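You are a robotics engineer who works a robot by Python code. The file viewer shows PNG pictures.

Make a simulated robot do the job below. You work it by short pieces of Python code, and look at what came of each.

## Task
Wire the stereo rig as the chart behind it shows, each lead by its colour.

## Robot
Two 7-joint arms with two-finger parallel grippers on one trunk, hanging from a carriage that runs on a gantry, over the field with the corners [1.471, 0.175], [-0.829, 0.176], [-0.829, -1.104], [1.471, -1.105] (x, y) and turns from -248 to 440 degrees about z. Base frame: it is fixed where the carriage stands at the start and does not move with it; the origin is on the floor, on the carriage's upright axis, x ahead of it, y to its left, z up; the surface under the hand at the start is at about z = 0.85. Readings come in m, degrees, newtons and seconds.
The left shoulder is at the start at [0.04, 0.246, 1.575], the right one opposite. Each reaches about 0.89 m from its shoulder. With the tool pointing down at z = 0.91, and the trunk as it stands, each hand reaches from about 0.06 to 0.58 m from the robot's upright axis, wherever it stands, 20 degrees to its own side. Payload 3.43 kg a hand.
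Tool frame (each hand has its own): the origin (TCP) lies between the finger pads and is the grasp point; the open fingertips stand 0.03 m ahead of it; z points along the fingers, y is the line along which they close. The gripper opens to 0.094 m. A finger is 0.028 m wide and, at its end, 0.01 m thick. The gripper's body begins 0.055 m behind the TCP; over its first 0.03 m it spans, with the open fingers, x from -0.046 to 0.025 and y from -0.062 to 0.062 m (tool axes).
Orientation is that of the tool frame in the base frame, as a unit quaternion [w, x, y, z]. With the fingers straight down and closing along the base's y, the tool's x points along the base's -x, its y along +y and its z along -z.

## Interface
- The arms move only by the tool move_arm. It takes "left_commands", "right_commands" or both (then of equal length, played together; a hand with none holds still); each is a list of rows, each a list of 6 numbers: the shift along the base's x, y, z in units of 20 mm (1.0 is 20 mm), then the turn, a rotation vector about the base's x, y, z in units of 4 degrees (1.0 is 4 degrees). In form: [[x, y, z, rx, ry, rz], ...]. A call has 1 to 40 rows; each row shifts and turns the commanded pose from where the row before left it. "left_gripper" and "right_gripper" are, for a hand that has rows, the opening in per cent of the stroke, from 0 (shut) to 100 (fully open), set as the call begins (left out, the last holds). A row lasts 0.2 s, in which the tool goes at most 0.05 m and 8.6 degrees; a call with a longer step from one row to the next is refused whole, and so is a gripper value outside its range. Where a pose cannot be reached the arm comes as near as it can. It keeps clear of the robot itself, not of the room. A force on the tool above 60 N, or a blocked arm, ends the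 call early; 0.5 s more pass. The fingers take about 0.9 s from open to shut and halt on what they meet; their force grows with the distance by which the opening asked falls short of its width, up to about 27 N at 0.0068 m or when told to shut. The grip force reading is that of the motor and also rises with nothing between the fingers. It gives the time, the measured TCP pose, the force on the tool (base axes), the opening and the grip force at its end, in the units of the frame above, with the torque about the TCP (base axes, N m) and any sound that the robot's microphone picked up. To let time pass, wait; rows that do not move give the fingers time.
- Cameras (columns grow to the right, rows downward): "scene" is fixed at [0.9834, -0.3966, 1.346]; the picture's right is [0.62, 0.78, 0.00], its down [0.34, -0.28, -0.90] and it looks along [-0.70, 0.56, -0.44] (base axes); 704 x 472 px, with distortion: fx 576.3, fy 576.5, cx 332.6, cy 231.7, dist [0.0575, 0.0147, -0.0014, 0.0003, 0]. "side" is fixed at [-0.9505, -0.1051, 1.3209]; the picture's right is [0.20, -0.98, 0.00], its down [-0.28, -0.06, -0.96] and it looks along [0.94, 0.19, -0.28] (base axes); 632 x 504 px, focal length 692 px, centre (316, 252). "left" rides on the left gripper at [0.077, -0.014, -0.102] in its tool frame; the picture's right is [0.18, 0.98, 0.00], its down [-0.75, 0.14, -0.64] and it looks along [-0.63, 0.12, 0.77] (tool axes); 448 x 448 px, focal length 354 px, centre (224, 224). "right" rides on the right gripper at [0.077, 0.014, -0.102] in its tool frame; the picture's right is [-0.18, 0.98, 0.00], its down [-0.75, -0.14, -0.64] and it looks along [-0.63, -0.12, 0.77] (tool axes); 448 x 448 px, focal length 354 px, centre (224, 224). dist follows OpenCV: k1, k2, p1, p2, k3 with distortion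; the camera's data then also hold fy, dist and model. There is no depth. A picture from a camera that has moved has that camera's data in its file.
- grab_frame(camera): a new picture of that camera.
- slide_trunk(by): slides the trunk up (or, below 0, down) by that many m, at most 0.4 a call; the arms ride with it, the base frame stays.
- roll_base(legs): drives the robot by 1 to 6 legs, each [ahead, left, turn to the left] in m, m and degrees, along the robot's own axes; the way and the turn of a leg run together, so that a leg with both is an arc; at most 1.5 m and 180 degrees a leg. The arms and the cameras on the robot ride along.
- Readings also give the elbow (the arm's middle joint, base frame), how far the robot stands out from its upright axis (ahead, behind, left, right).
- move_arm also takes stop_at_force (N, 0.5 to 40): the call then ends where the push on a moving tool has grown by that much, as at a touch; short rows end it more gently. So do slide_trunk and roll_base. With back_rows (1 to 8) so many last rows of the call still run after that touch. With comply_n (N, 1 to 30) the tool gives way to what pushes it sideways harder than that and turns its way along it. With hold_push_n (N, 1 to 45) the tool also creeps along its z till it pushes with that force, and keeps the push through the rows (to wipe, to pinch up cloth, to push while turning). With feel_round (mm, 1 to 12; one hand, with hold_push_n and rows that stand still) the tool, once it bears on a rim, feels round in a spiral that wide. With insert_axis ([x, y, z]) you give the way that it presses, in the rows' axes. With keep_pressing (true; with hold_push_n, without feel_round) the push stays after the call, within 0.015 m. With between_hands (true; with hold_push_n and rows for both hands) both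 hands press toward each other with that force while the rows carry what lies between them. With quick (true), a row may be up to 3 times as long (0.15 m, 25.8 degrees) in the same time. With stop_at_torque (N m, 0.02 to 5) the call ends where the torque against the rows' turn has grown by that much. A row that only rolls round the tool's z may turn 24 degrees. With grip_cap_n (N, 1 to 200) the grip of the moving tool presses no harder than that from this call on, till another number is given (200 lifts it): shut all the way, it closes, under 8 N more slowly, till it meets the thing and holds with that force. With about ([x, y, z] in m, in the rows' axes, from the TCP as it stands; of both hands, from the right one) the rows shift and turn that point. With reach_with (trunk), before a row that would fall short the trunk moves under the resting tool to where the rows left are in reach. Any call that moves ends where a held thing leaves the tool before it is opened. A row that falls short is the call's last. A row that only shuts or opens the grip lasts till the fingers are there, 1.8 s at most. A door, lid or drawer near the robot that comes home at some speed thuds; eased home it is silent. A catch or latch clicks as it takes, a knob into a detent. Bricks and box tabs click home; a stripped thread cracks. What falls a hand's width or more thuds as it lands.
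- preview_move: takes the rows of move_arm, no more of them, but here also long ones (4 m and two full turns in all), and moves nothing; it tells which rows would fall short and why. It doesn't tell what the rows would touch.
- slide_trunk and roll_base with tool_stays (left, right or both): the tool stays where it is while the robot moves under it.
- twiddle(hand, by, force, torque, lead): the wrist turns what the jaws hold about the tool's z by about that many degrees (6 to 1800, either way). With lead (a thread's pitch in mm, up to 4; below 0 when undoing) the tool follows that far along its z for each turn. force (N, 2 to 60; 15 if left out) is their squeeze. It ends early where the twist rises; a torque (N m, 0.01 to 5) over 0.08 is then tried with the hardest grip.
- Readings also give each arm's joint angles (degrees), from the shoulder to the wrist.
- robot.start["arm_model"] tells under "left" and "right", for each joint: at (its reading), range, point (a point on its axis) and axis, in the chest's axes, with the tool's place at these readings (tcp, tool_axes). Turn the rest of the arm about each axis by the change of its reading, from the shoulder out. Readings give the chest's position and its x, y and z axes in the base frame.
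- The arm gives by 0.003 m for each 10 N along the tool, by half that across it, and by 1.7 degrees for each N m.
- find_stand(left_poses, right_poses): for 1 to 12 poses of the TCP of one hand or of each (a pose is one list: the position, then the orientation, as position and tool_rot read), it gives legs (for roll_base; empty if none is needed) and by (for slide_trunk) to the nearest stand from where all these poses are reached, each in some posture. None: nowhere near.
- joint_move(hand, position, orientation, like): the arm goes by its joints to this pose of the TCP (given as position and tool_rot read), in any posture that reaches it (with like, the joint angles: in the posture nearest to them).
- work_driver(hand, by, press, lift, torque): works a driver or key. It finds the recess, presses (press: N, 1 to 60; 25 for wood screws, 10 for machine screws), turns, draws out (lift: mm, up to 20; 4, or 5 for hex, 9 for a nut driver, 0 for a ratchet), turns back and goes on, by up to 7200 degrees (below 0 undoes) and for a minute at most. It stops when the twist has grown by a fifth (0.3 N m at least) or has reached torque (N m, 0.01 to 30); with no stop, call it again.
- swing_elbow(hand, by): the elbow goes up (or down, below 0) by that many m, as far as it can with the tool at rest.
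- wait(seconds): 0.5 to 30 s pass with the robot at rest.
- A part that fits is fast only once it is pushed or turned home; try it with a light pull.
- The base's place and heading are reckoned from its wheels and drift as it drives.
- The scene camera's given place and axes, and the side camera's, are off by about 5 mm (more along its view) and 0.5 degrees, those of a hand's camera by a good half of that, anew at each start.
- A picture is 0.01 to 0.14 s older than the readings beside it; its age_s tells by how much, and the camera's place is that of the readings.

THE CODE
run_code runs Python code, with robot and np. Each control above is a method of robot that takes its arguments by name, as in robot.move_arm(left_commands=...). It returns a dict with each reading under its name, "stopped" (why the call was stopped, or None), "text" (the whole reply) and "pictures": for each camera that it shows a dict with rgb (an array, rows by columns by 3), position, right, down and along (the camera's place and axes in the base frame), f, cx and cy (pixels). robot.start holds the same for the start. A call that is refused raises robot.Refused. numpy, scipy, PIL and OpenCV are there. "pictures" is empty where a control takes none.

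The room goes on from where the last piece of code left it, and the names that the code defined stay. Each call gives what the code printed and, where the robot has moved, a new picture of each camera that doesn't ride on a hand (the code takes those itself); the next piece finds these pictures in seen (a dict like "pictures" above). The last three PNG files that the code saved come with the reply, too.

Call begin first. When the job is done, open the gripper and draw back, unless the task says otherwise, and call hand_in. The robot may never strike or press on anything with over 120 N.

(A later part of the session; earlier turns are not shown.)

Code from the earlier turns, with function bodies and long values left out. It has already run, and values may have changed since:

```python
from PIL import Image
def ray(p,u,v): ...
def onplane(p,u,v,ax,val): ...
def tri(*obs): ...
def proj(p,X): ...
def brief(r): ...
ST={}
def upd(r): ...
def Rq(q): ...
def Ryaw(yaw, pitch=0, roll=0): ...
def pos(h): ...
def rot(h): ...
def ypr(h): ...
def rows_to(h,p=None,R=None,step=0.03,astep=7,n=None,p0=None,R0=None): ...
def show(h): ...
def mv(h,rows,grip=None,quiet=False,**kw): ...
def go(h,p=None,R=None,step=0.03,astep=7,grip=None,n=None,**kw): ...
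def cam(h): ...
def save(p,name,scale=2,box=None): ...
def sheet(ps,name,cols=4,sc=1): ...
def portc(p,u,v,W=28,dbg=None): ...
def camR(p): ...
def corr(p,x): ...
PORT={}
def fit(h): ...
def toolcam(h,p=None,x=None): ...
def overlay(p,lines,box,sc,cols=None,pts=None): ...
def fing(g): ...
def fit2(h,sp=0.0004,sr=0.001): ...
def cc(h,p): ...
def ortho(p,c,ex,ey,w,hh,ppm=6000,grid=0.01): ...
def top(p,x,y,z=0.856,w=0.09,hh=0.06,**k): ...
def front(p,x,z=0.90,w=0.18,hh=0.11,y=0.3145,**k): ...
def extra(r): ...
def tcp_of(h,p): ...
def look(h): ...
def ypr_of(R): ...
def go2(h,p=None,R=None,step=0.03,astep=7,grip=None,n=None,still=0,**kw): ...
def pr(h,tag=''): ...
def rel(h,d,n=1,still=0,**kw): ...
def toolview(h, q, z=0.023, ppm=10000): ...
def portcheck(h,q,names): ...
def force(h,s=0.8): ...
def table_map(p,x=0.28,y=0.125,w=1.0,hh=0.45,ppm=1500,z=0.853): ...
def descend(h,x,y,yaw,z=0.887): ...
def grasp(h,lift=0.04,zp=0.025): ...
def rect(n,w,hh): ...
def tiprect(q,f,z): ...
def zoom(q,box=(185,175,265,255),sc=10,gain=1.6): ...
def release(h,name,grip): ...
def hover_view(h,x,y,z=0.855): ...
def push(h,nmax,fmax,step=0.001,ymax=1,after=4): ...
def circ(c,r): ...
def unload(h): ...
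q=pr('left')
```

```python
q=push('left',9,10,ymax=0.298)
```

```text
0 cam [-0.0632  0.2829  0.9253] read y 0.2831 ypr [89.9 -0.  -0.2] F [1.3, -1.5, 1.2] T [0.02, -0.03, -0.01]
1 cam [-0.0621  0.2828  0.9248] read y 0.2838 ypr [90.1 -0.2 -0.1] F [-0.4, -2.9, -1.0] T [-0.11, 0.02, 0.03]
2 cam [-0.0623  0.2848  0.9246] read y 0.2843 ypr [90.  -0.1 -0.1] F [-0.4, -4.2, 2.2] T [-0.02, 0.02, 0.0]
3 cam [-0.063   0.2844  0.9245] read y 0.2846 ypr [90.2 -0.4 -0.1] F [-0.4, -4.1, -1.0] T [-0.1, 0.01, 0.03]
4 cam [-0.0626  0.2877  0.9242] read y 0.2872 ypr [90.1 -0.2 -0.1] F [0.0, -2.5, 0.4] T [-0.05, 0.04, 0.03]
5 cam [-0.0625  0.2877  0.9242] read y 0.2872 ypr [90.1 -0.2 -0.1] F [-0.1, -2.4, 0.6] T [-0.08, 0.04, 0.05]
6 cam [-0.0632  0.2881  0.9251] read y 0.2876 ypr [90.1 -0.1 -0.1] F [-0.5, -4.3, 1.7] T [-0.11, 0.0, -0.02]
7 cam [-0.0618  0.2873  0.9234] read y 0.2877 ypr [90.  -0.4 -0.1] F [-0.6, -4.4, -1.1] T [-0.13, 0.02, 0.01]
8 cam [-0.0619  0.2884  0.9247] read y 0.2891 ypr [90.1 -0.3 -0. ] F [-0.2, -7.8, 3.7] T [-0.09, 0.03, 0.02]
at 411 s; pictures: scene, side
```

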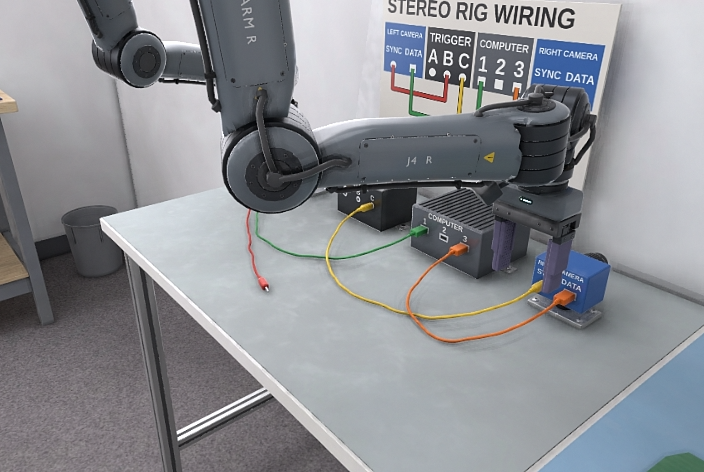

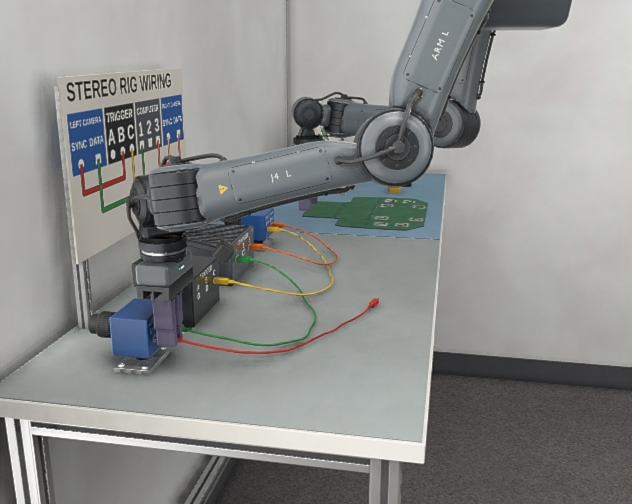

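```python
q=push('left',20,16.5,ymax=0.298,after=5)
```

```text
0 cam [-0.0629  0.288   0.9248] read y 0.2892 ypr [90.1 -0.5 -0.1] F [0.3, -7.8, 0.8] T [-0.16, 0.0, -0.02]
1 cam [-0.0623  0.2899  0.9243] read y 0.2899 ypr [90.1 -0.6 -0.2] F [1.5, -9.0, 2.7] T [-0.17, -0.03, 0.01]
2 cam [-0.0626  0.2884  0.9257] read y 0.2904 ypr [90.1 -0.6 -0. ] F [-0.1, -11.8, 3.2] T [-0.17, -0.02, -0.01]
3 cam [-0.0627  0.2886  0.9257] read y 0.2902 ypr [90.1 -0.7 -0. ] F [0.0, -12.8, 3.3] T [-0.18, -0.03, 0.0]
4 cam [-0.0626  0.2913  0.9238] read y 0.2927 ypr [90.  -0.7 -0. ] F [-2.4, -6.3, -1.7] T [-0.19, 0.02, 0.04]
  >> heard: snap
5 cam [-0.0626  0.2918  0.9238] read y 0.2932 ypr [90.  -0.7 -0.1] F [-1.2, -8.3, 2.0] T [-0.15, 0.01, 0.01]
6 cam [-0.0628  0.2954  0.9248] read y 0.2946 ypr [90.1 -0.5 -0.1] F [-0.8, -9.5, 2.3] T [-0.15, 0.01, 0.01]
7 cam [-0.0628  0.2956  0.9248] read y 0.2948 ypr [90.1 -0.6 -0.1] F [-1.0, -12.3, 4.2] T [-0.15, 0.05, 0.01]
8 cam [-0.0623  0.2933  0.9261] read y 0.2948 ypr [90.  -0.8 -0. ] F [0.2, -15.3, 5.8] T [-0.17, 0.0, 0.05]
9 cam [-0.0623  0.2934  0.9261] read y 0.2949 ypr [89.9 -0.9 -0.1] F [0.8, -15.8, 4.2] T [-0.21, 0.0, 0.03]
10 cam [-0.0627  0.2935  0.9251] read y 0.295 ypr [89.9 -1.  -0.1] F [-1.3, -19.1, 5.7] T [-0.22, 0.01, 0.01]
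at 421 s; pictures: scene, side
```

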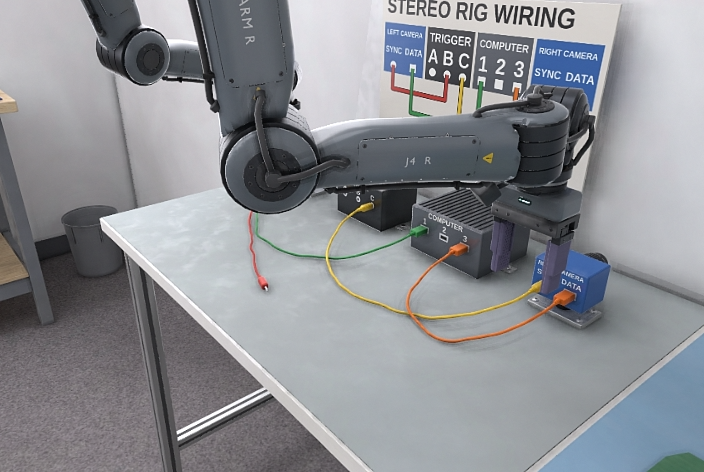

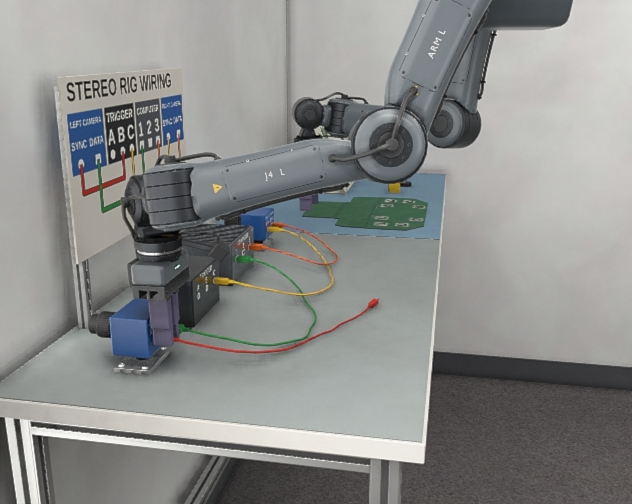

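```python
release('left','LS',24)
sc=cam('scene');sd=cam('side')
Image.fromarray(table_map(sc)).save('c.png')
print(tri((sc,263,283),(sd,374,302)))
```

```text
unloaded [-1.8 -1.5 -3.3]
 camTCP [-0.0627  0.294   0.9251] [90.17 -0.57  0.24]
left p [-0.0631  0.295   0.926 ] ypr [90.3 -0.6  0.2] F [0.3, -0.4, 0.8] T [0.0, -0.01, -0.01] gap 0.0227 gf 0.0 stop None
 camTCP [-0.0625  0.2943  0.9251] [90.22 -0.62  0.3 ]
left p [-0.0611  0.3066  0.9872] ypr [90.3  0.2  0.2] F [0.1, 0.3, 0.2] T [-0.01, 0.03, -0.03] gap 0.0651 gf 0.1 stop None
 camTCP [-0.0603  0.3059  0.9872] [90.17  0.15  0.16]
(array([0.2785, 0.0245, 0.8558]), array([0.0038, 0.0038]))
at 430 s; pictures: scene, side, a.png, b.png, c.png
```

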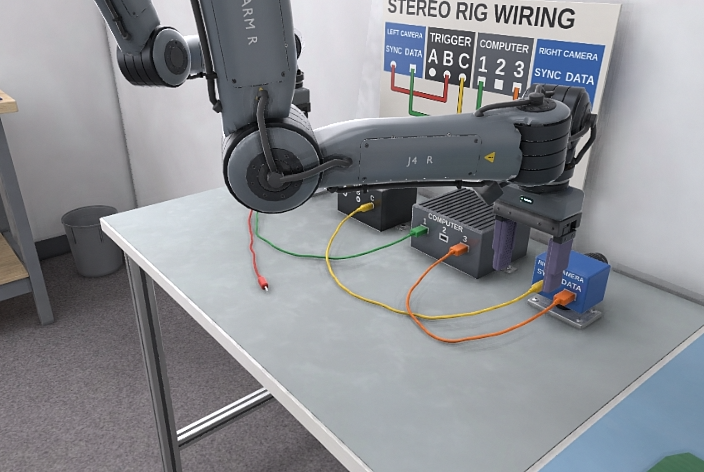

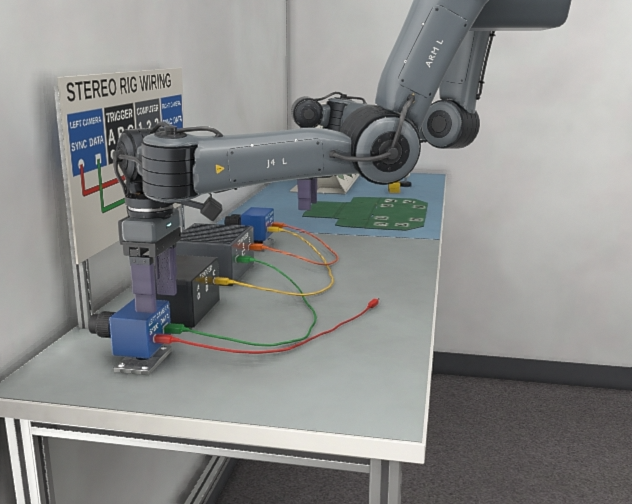

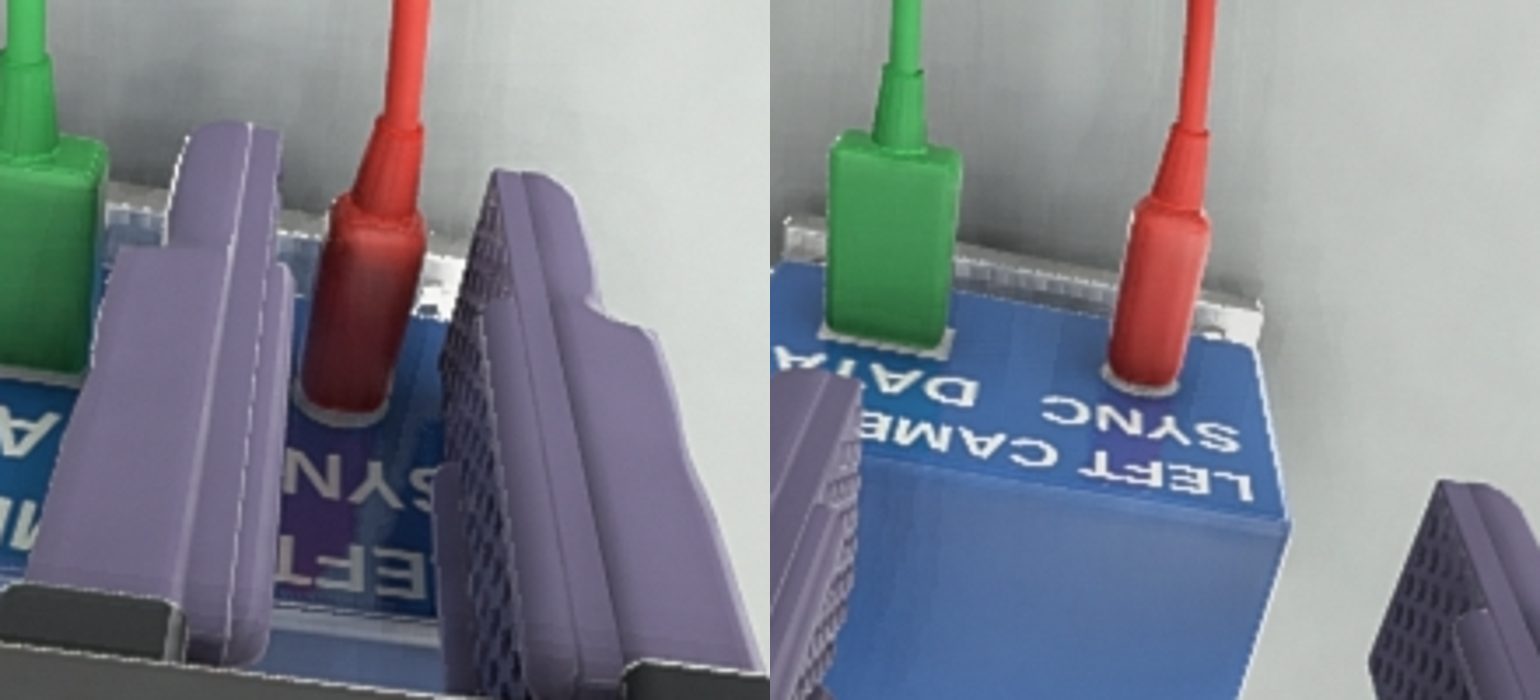

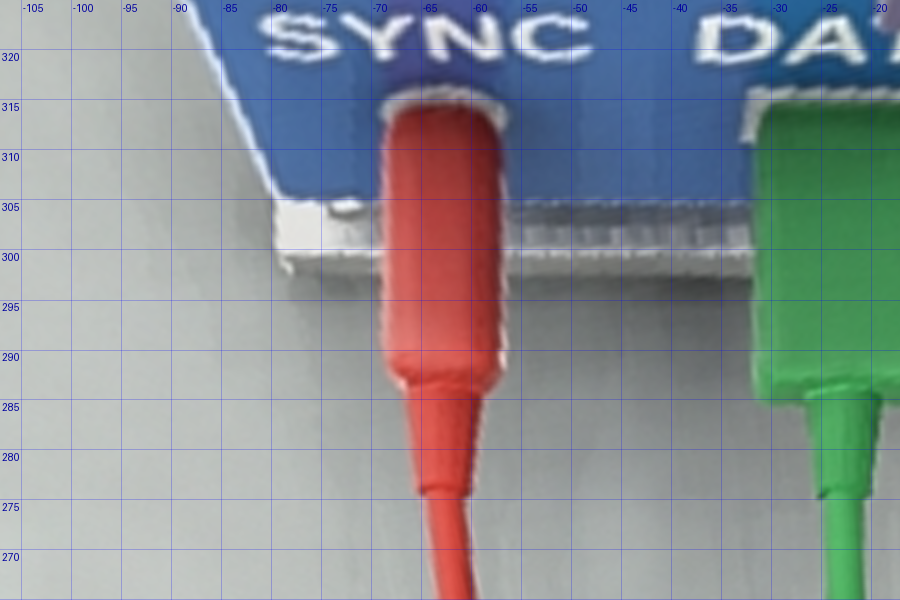

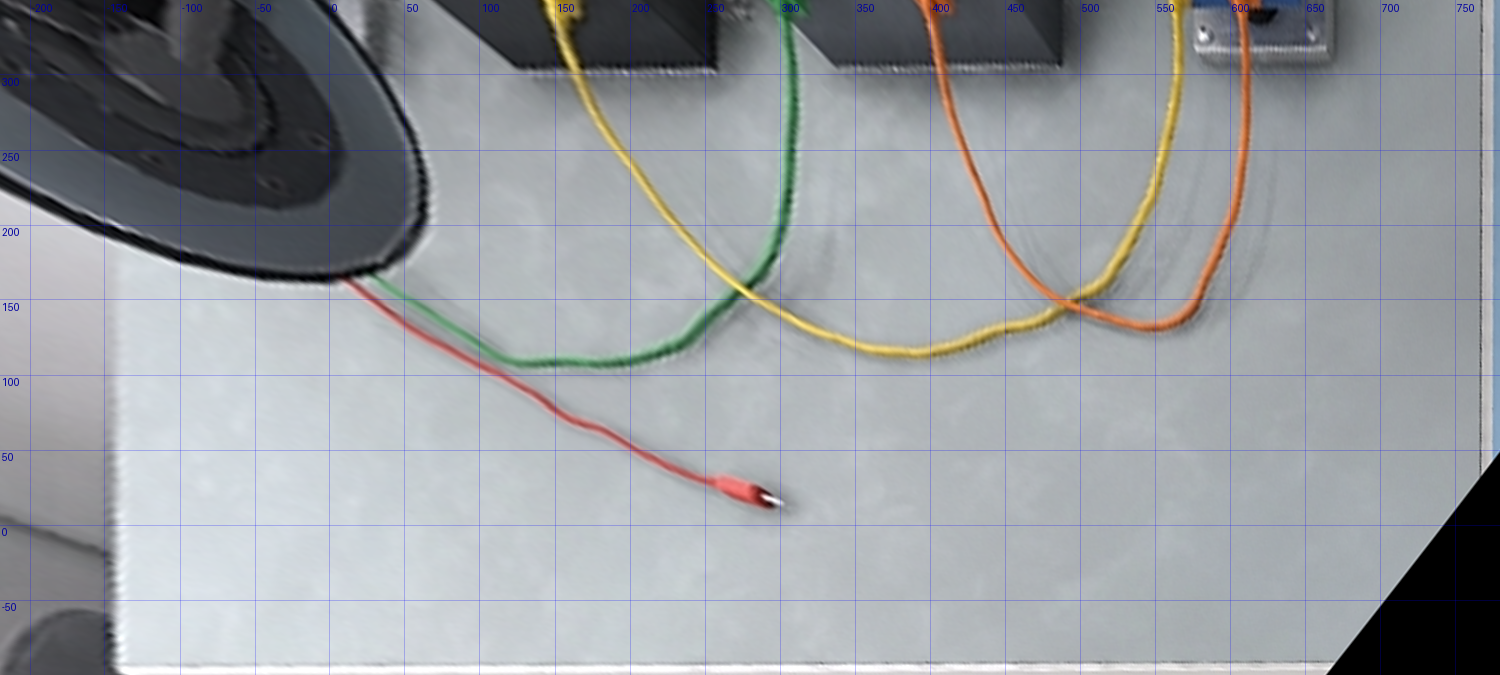

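```python
go2('left',[0.05,0.2,0.975],Ryaw(70),grip=32)
print(robot.preview_move(left_commands=rows_to('left',[0.262,0.023,0.93],Ryaw(-15)))['text'])
go2('left',[0.262,0.023,0.945],Ryaw(-15))
go2('left',[0.262,0.023,0.92],Ryaw(-15),step=0.012,still=2)
print(ST['left_joint angles'],ST['left_elbow'])
q=hover_view('left',0.267,0.022,z=0.856)
```

```text
left p [0.0495 0.2025 0.9738] ypr [69.6  0.1 -0.3] F [0.4, 0.2, 0.1] T [0.0, 0.0, 0.0] gap 0.0303 gf 0.1 stop None
every row is in reach
left p [0.2595 0.0244 0.9436] ypr [-15.1   0.1  -0.1] F [-0.2, -0.8, -0.1] T [0.01, 0.01, 0.01] gap 0.0303 gf 0.1 stop None
left p [0.2609 0.0234 0.9222] ypr [-14.9   0.1  -0.1] F [0.1, 0.4, 0.0] T [-0.02, -0.02, -0.02] gap 0.0303 gf 0.1 stop None
[-3.3, 13.2, -47.9, 98.8, -63.1, -82.9, 7.5] [-0.0216, -0.1316, 1.1689]
 camTCP [0.2623 0.0229 0.9216] [-14.8    0.02  -0.14]
at 436 s; pictures: scene, side, a.png, b.png
```

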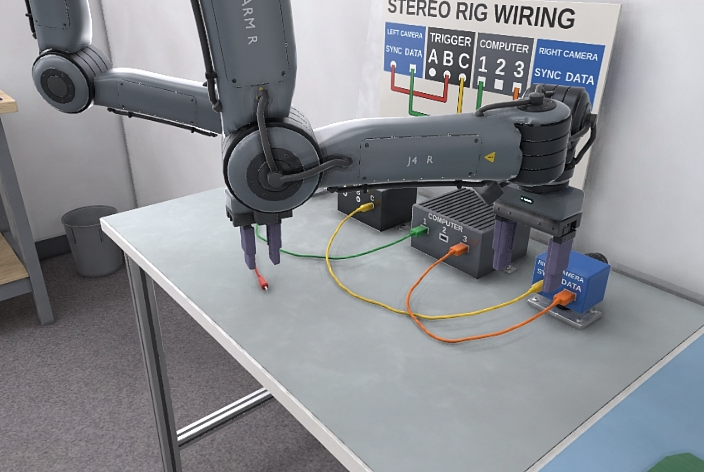

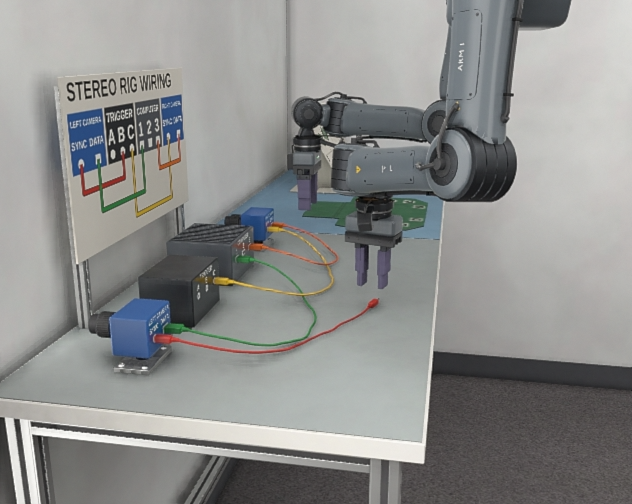

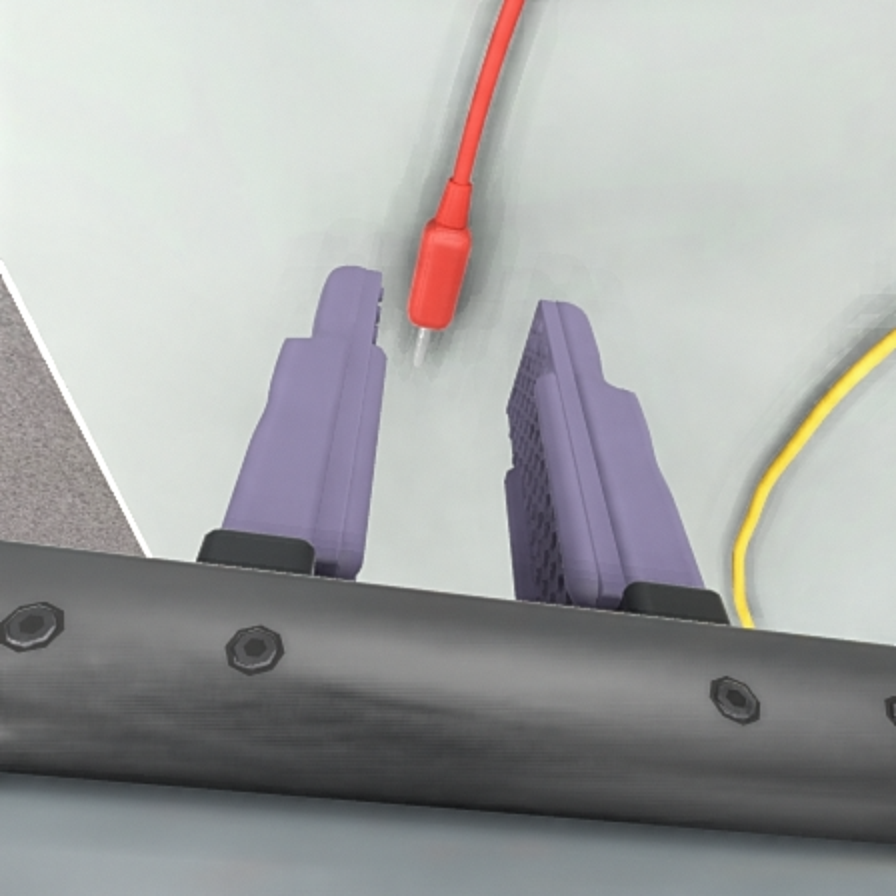

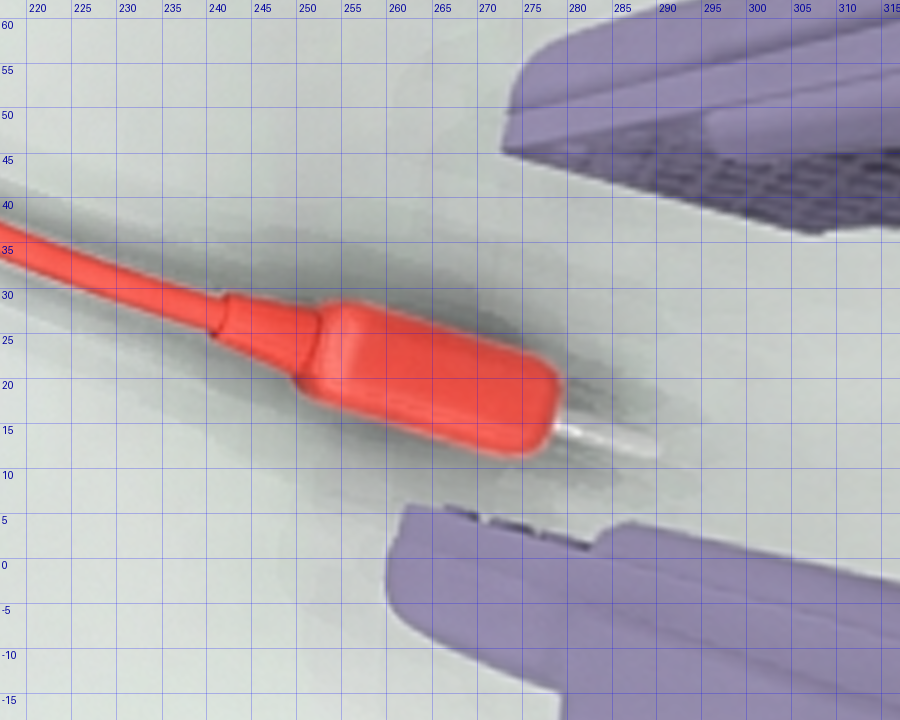

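```python
go2('left',[0.2596,0.0213,0.90],Ryaw(-17),step=0.01,still=1)
if descend('left',0.2596,0.0213,-17): grasp('left',zp=0.0248)
```

```text
left p [0.2577 0.0217 0.9003] ypr [-17.1  -0.    0.2] F [0.5, 1.2, 0.2] T [0.0, -0.01, -0.02] gap 0.0303 gf 0.1 stop None
left p [0.2572 0.0201 0.8867] ypr [-17.1  -0.1   0.2] F [0.9, -0.2, 0.2] T [0.0, 0.02, 0.01] gap 0.0303 gf 0.1 stop None
 camTCP [0.2595 0.0203 0.8875] [-17.02  -0.16   0.26]
  >> stopped in row 15 (left hand): the force on the tool changed by as much as was asked; the commanded pose now lies on the row's line, as far along as the tool got
touch camTCP [0.2602 0.0206 0.8791] [-17.07  -0.17   0.24]
left p [0.2593 0.0223 0.8795] ypr [-17.1  -0.    0.2] F [0.0, -0.2, -0.2] T [-0.01, -0.01, 0.0] gap 0.0303 gf 0.1 stop stopped in row 15 (left hand): the force on the tool changed by as much as was asked; the commanded pose now lies on the row's line, as far along as the tool got
left p [0.2581 0.0208 0.881 ] ypr [-16.6  -0.1   0.2] F [0.3, -0.8, 0.5] T [0.01, 0.0, 0.03] gap 0.0108 gf 26.8 stop None
grasp camTCP [0.2606 0.0206 0.8803] [-16.6   -0.05   0.22]
left p [0.2589 0.0209 0.9217] ypr [-16.6  -0.1   0.2] F [-0.4, 0.1, -0.6] T [-0.03, -0.01, 0.03] gap 0.0108 gf 26.8 stop None
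lifted camTCP [0.2601 0.0201 0.9212] [-16.64  -0.15   0.2 ]
{'z': [np.float64(0.8800188352419032), np.float64(0.8802877816502639), np.float64(0.881), np.float64(0.8812434731122714)]}
at 444 s; pictures: scene, side, a.png
```

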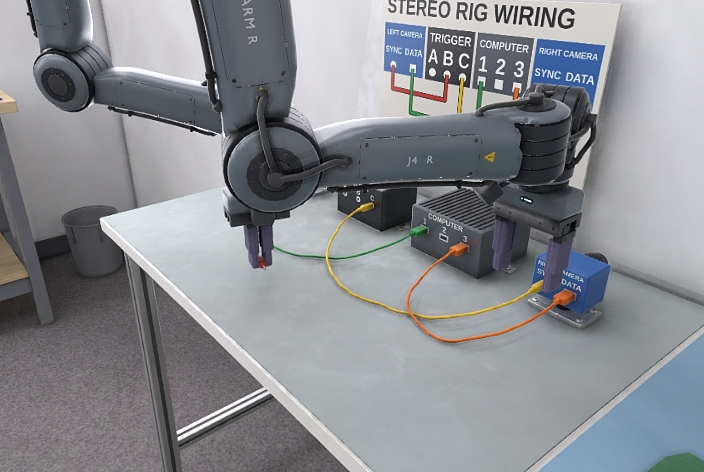

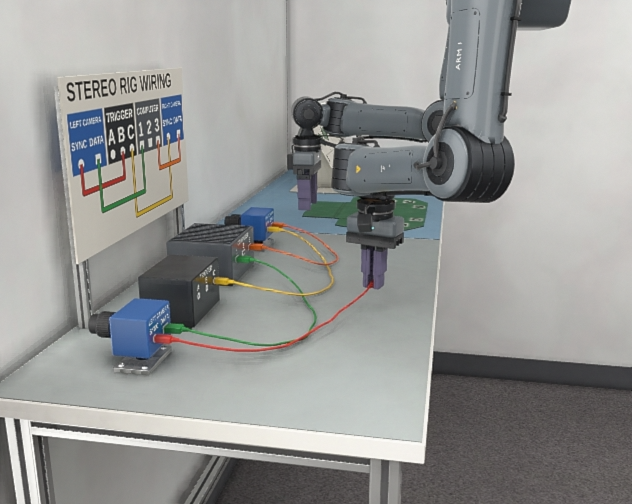

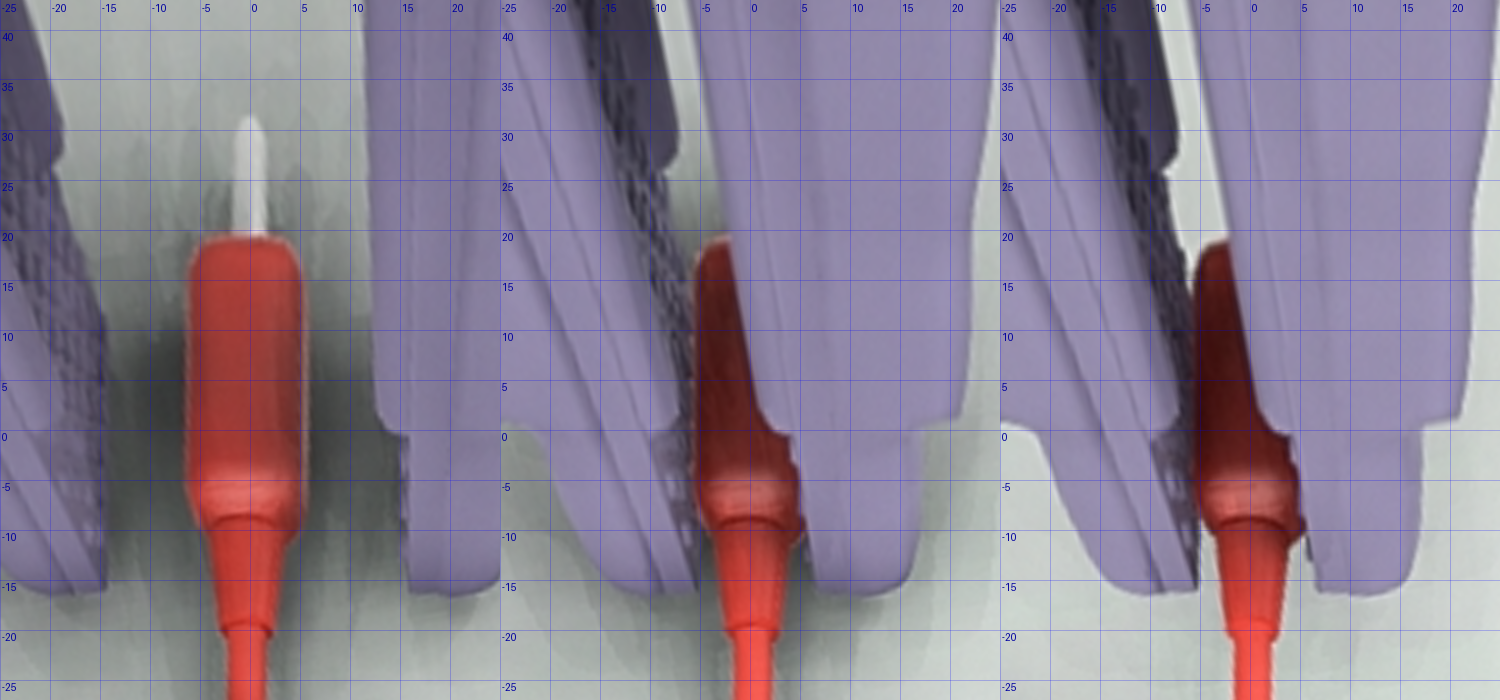

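```python
go2('left',[0.205,0.10,0.945],Ryaw(30),step=0.012,astep=5)
go2('left',[0.165,0.22,0.935],Ryaw(88),step=0.012,astep=5)
go2('left',[0.1675,0.258,0.9243],Ryaw(90),step=0.008)
go2('left',[0.1675,0.276,0.9243],Ryaw(90),step=0.006,still=2);q=pr('left')
portcheck('left',q,['A'])
Image.fromarray(overlay(q,[circ(PORT[n],0.0065) for n in 'ABC'],(100,150,350,320),5,pts=[q['P']+q['Rt'].apply([-0.031,0,0.0255])])).save('a.png')
```

```text
left p [0.2037 0.1001 0.9463] ypr [29.5  0.1 -0.3] F [-0.3, -0.1, -0.7] T [-0.02, 0.0, 0.02] gap 0.0108 gf 26.9 stop None
left p [0.1639 0.2221 0.9343] ypr [88.2 -0.2 -0. ] F [0.0, 0.0, -0.2] T [0.0, -0.01, -0.05] gap 0.0108 gf 27.3 stop None
left p [0.1672 0.259  0.9266] ypr [89.8  0.5  0.2] F [-0.1, -0.7, -1.3] T [0.01, -0.03, 0.0] gap 0.0108 gf 26.7 stop None
left p [0.1656 0.2763 0.9241] ypr [90.2  0.2 -0.2] F [-0.7, -0.3, -0.1] T [0.03, 0.02, 0.01] gap 0.0107 gf 27.1 stop None
 camTCP [0.166  0.276  0.9252] [90.29  0.1  -0.11]
A not seen
at 452 s; pictures: scene, side, a.png
```

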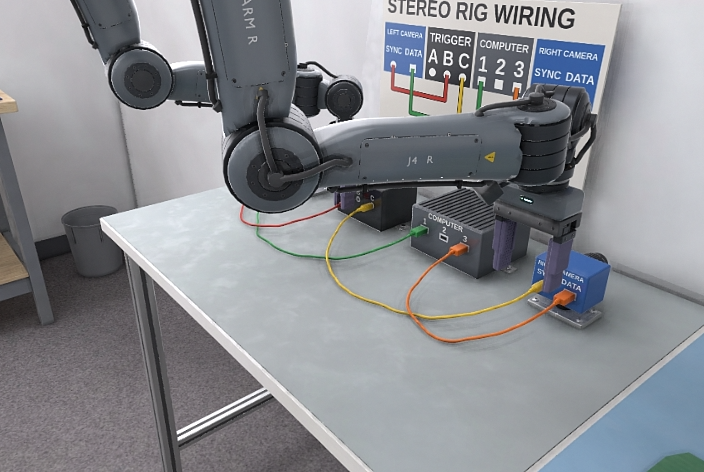

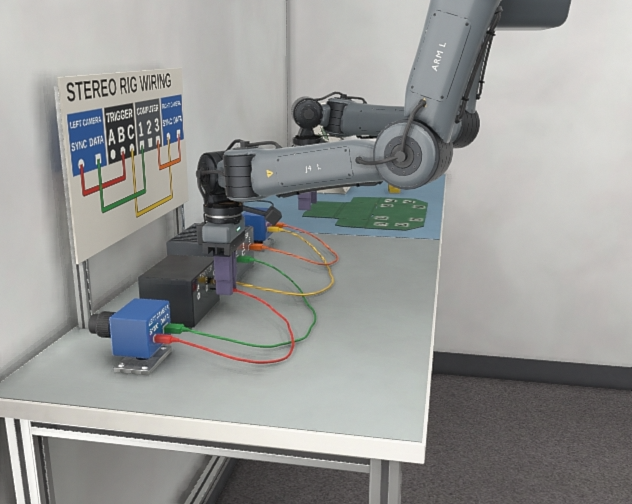

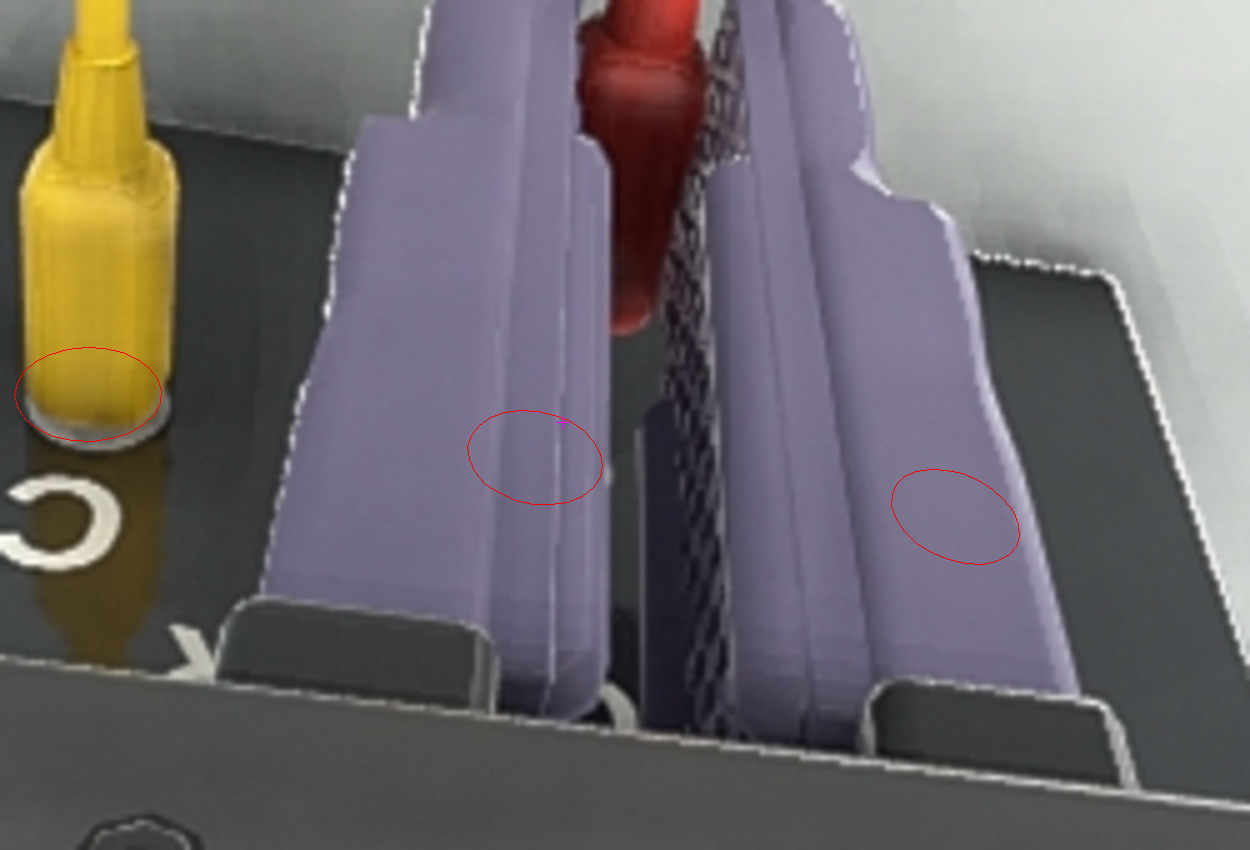

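```python
rel('left',[0.0008,0.002,0.0],still=3);q=pr('left')
rel('left',[0,0.012,0],n=22,stop_at_force=4);q=pr('left')
Image.fromarray(overlay(q,[circ(PORT[n],0.0065) for n in 'ABC'],(100,150,350,320),5,pts=[q['P']+q['Rt'].apply([-0.031,0,0.0255])])).save('a.png')
q=push('left',9,9,ymax=0.298)
```

```text
left p [0.1664 0.2782 0.9244] ypr [90.2  0.2 -0.2] F [0.0, -0.1, -0.6] T [-0.04, -0.01, -0.01] gap 0.0107 gf 26.9 stop None
 camTCP [0.1683 0.2772 0.924 ] [90.26  0.09 -0.21]
left p [0.1653 0.2838 0.9257] ypr [90.2  0.3 -0.2] F [-0.3, -0.3, 0.6] T [-0.02, 0.01, 0.03] gap 0.0107 gf 27.4 stop stopped in row 14 (left hand): the force on the tool changed by as much as was asked; the commanded pose now lies on the row's line, as far along as the tool got
  >> stopped in row 14 (left hand): the force on the tool changed by as much as was asked; the commanded pose now lies on the row's line, as far along as the tool got
 camTCP [0.1668 0.2837 0.9242] [90.17  0.18 -0.12]
0 cam [0.1671 0.2815 0.9227] read y 0.284 ypr [90.3  0.1 -0.1] F [0.1, -2.4, 2.0] T [-0.03, 0.01, -0.02]
1 cam [0.1681 0.2816 0.9239] read y 0.2843 ypr [90.2 -0.3 -0.1] F [0.2, -5.8, 4.3] T [-0.03, 0.01, -0.02]
2 cam [0.1675 0.2825 0.9234] read y 0.2837 ypr [90.2 -0.4 -0.1] F [-1.1, -6.6, 2.3] T [-0.1, 0.0, 0.02]
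3 cam [0.1685 0.2823 0.9234] read y 0.2839 ypr [90.3 -0.4 -0. ] F [-1.6, -8.9, 4.5] T [-0.09, 0.04, 0.02]
4 cam [0.1685 0.2824 0.9234] read y 0.284 ypr [90.3 -0.4 -0. ] F [-1.3, -8.2, 5.1] T [-0.1, 0.04, 0.06]
5 cam [0.1679 0.2874 0.9232] read y 0.2868 ypr [90.4 -0.2 -0.1] F [-1.0, -2.4, 1.4] T [-0.04, -0.02, 0.02]
6 cam [0.1674 0.2873 0.9244] read y 0.287 ypr [90.2 -0.2 -0.1] F [-0.4, -2.9, 1.3] T [0.0, 0.02, 0.0]
7 cam [0.1691 0.2882 0.9249] read y 0.2882 ypr [90.1 -0.2 -0.2] F [-0.4, -3.5, 1.6] T [-0.05, -0.02, 0.0]
8 cam [0.1678 0.2878 0.9238] read y 0.2886 ypr [90.2 -0.4 -0.1] F [0.3, -5.3, 0.1] T [-0.1, 0.0, 0.0]
at 465 s; pictures: scene, side, a.png
```

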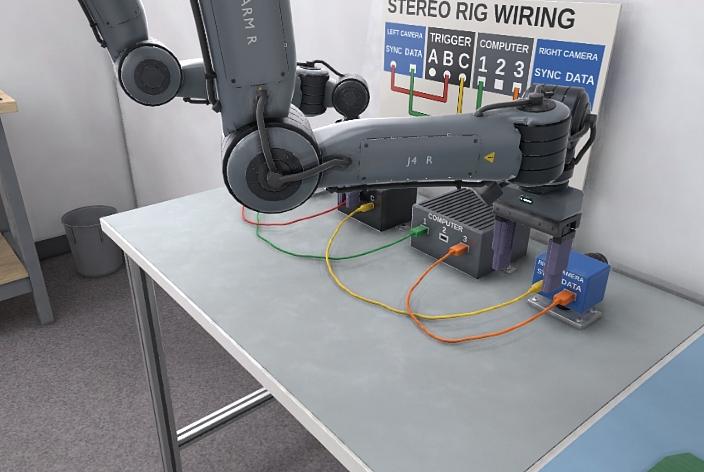

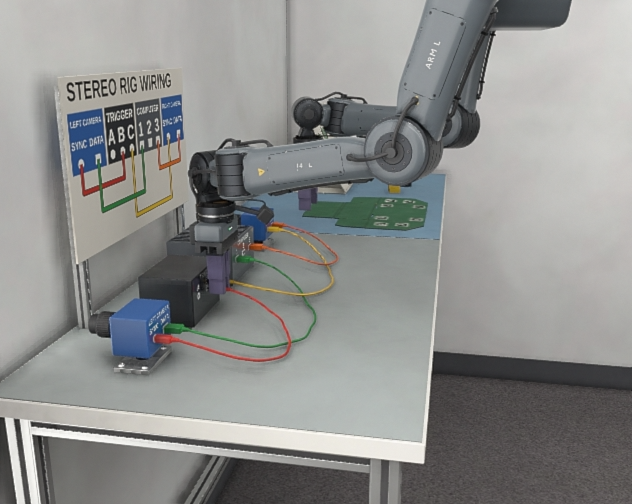

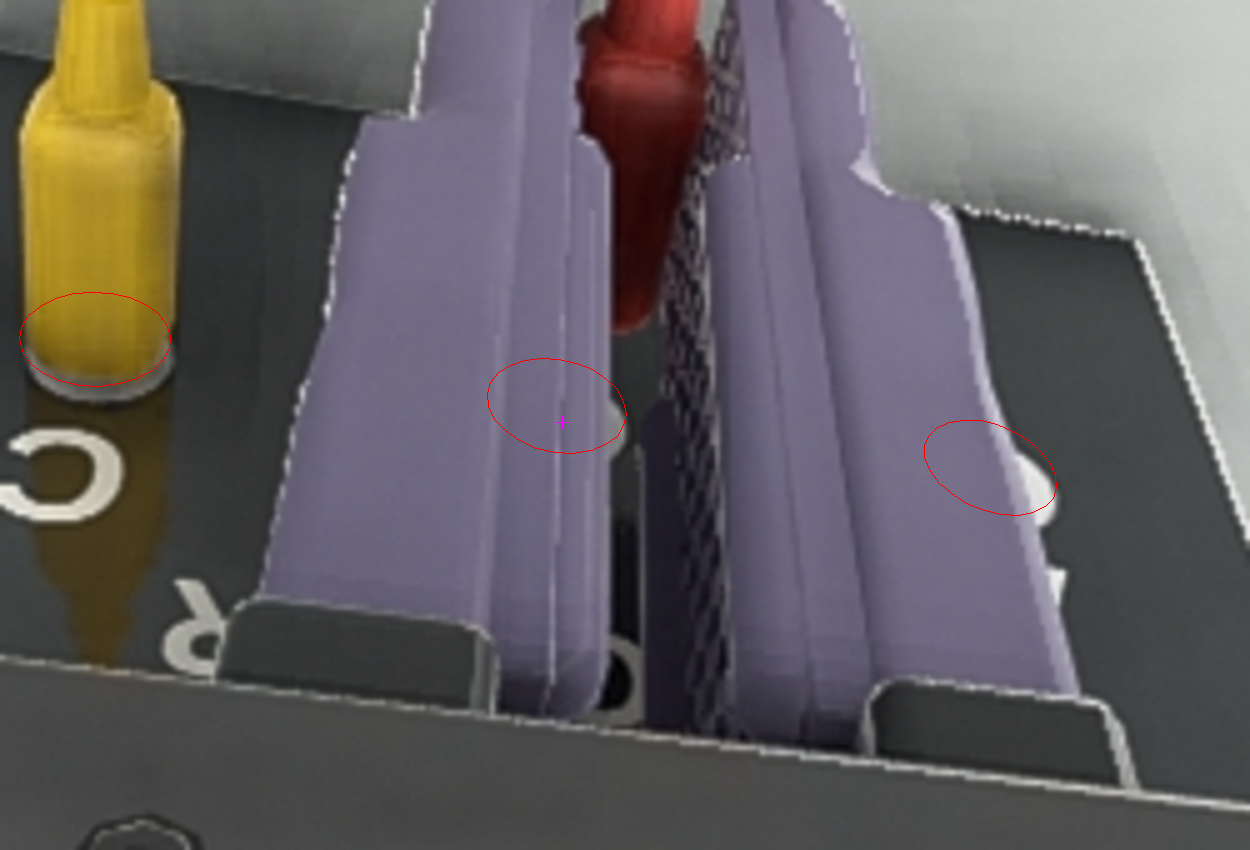

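```python
q=push('left',20,16.5,ymax=0.298,after=5)
```

```text
0 cam [0.1674 0.2885 0.9248] read y 0.2897 ypr [90.2 -0.3  0. ] F [-0.2, -5.8, 2.2] T [-0.09, 0.02, 0.05]
1 cam [0.1672 0.2904 0.9235] read y 0.2901 ypr [90.2 -0.5 -0.1] F [-0.3, -9.5, 1.8] T [-0.16, 0.03, -0.01]
2 cam [0.1672 0.2904 0.9235] read y 0.2901 ypr [90.2 -0.5 -0.1] F [-1.4, -7.9, 1.4] T [-0.18, 0.06, -0.02]
3 cam [0.1672 0.2905 0.9236] read y 0.2903 ypr [90.2 -0.5 -0.1] F [-1.2, -8.6, 1.3] T [-0.15, 0.03, 0.0]
4 cam [0.1677 0.2902 0.9244] read y 0.2927 ypr [90.1 -0.6 -0.1] F [0.0, -11.2, 5.0] T [-0.12, 0.03, 0.03]
5 cam [0.1675 0.291  0.9252] read y 0.2928 ypr [90.1 -0.8 -0. ] F [-1.3, -13.1, 4.1] T [-0.17, 0.0, 0.02]
  >> heard: snap
6 cam [0.1672 0.292  0.925 ] read y 0.2951 ypr [90.1 -0.7 -0.1] F [-0.3, -9.0, 0.9] T [-0.22, 0.0, -0.01]
7 cam [0.1675 0.2936 0.9242] read y 0.2946 ypr [90.2 -0.7 -0. ] F [-0.2, -8.6, -0.5] T [-0.23, 0.03, 0.0]
8 cam [0.1675 0.2942 0.9241] read y 0.2955 ypr [90.2 -0.6 -0. ] F [-0.6, -11.3, 2.2] T [-0.19, 0.03, 0.0]
9 cam [0.1656 0.2953 0.9256] read y 0.2956 ypr [90.1 -0.8  0. ] F [-0.4, -10.9, 1.7] T [-0.22, -0.01, -0.04]
10 cam [0.1656 0.2953 0.9257] read y 0.2956 ypr [90.  -0.9  0. ] F [-0.3, -14.3, 2.3] T [-0.22, 0.0, 0.01]
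11 cam [0.1667 0.296  0.9246] read y 0.2957 ypr [90.  -1.1  0. ] F [-1.0, -14.5, -0.2] T [-0.27, 0.0, 0.0]
at 476 s; pictures: scene, side
```

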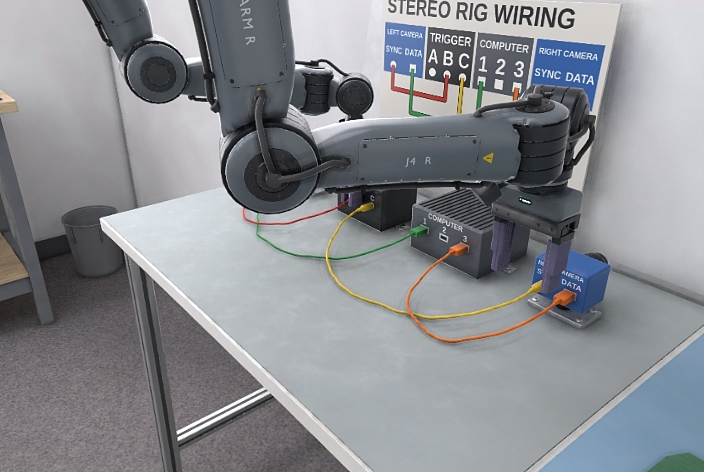

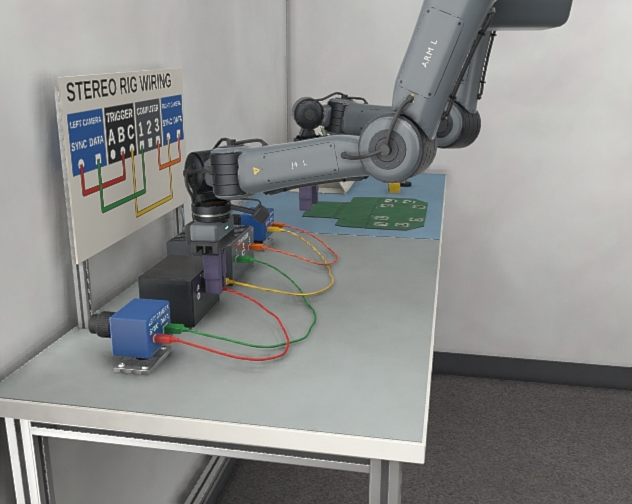

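```python
unload('left')
for i in range(6):
    rel('left',[0,-0.0007,-0.0002],still=3,quiet=True);F=ST['left_wrist_force'];print(pos('left'),F)
    if F[1]>2: break
for i in range(14):
    rel('left',[0,0.001,0.0002],still=3,quiet=True);F=ST['left_wrist_force'];print(pos('left'),F)
    if F[1]<-13: break
release('left','B',24)
```

```text
unloaded [-0.8 -3.2  1.6]
 camTCP [0.1677 0.2962 0.9241] [90.17 -0.23 -0.17]
[0.1664 0.2952 0.9252] [-0.4, 0.6, 0.3]
[0.1664 0.2952 0.9252] [-0.2, 0.2, 0.0]
[0.1664 0.2951 0.9251] [0.4, 3.2, -2.4]
[0.1664 0.2951 0.9251] [-0.2, 2.9, -1.9]
[0.1664 0.2952 0.9252] [-0.4, 0.2, 0.7]
[0.1664 0.2952 0.9252] [-0.2, -2.8, 2.8]
[0.1664 0.2953 0.9253] [-0.1, -5.1, 3.6]
[0.1665 0.2954 0.9253] [0.5, -6.8, 1.3]
[0.1665 0.2955 0.9254] [-0.5, -8.4, 2.3]
[0.1664 0.2956 0.9254] [-0.1, -12.9, 3.8]
[0.1664 0.2956 0.9255] [0.3, -10.4, 0.2]
[0.1665 0.2956 0.9255] [-1.1, -12.7, 1.4]
[0.1664 0.2956 0.9255] [1.8, -14.2, 2.7]
unloaded [-0.6 -3.  -1.1]
 camTCP [0.1677 0.295  0.9234] [90.11 -0.4  -0.1 ]
left p [0.1658 0.2977 0.9253] ypr [90.2  0.1 -0.4] F [0.0, 0.0, -0.4] T [-0.01, 0.0, -0.01] gap 0.0228 gf 0.1 stop None
 camTCP [0.1672 0.2964 0.9258] [90.3  -0.01 -0.38]
left p [0.1685 0.3059 0.9851] ypr [90.  -0.   0.2] F [0.5, -0.7, -0.3] T [-0.01, 0.0, 0.02] gap 0.0654 gf 0.1 stop None
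 camTCP [0.1688 0.3061 0.9856] [90.11 -0.06  0.22]
at 503 s; pictures: scene, side, a.png, b.png
```

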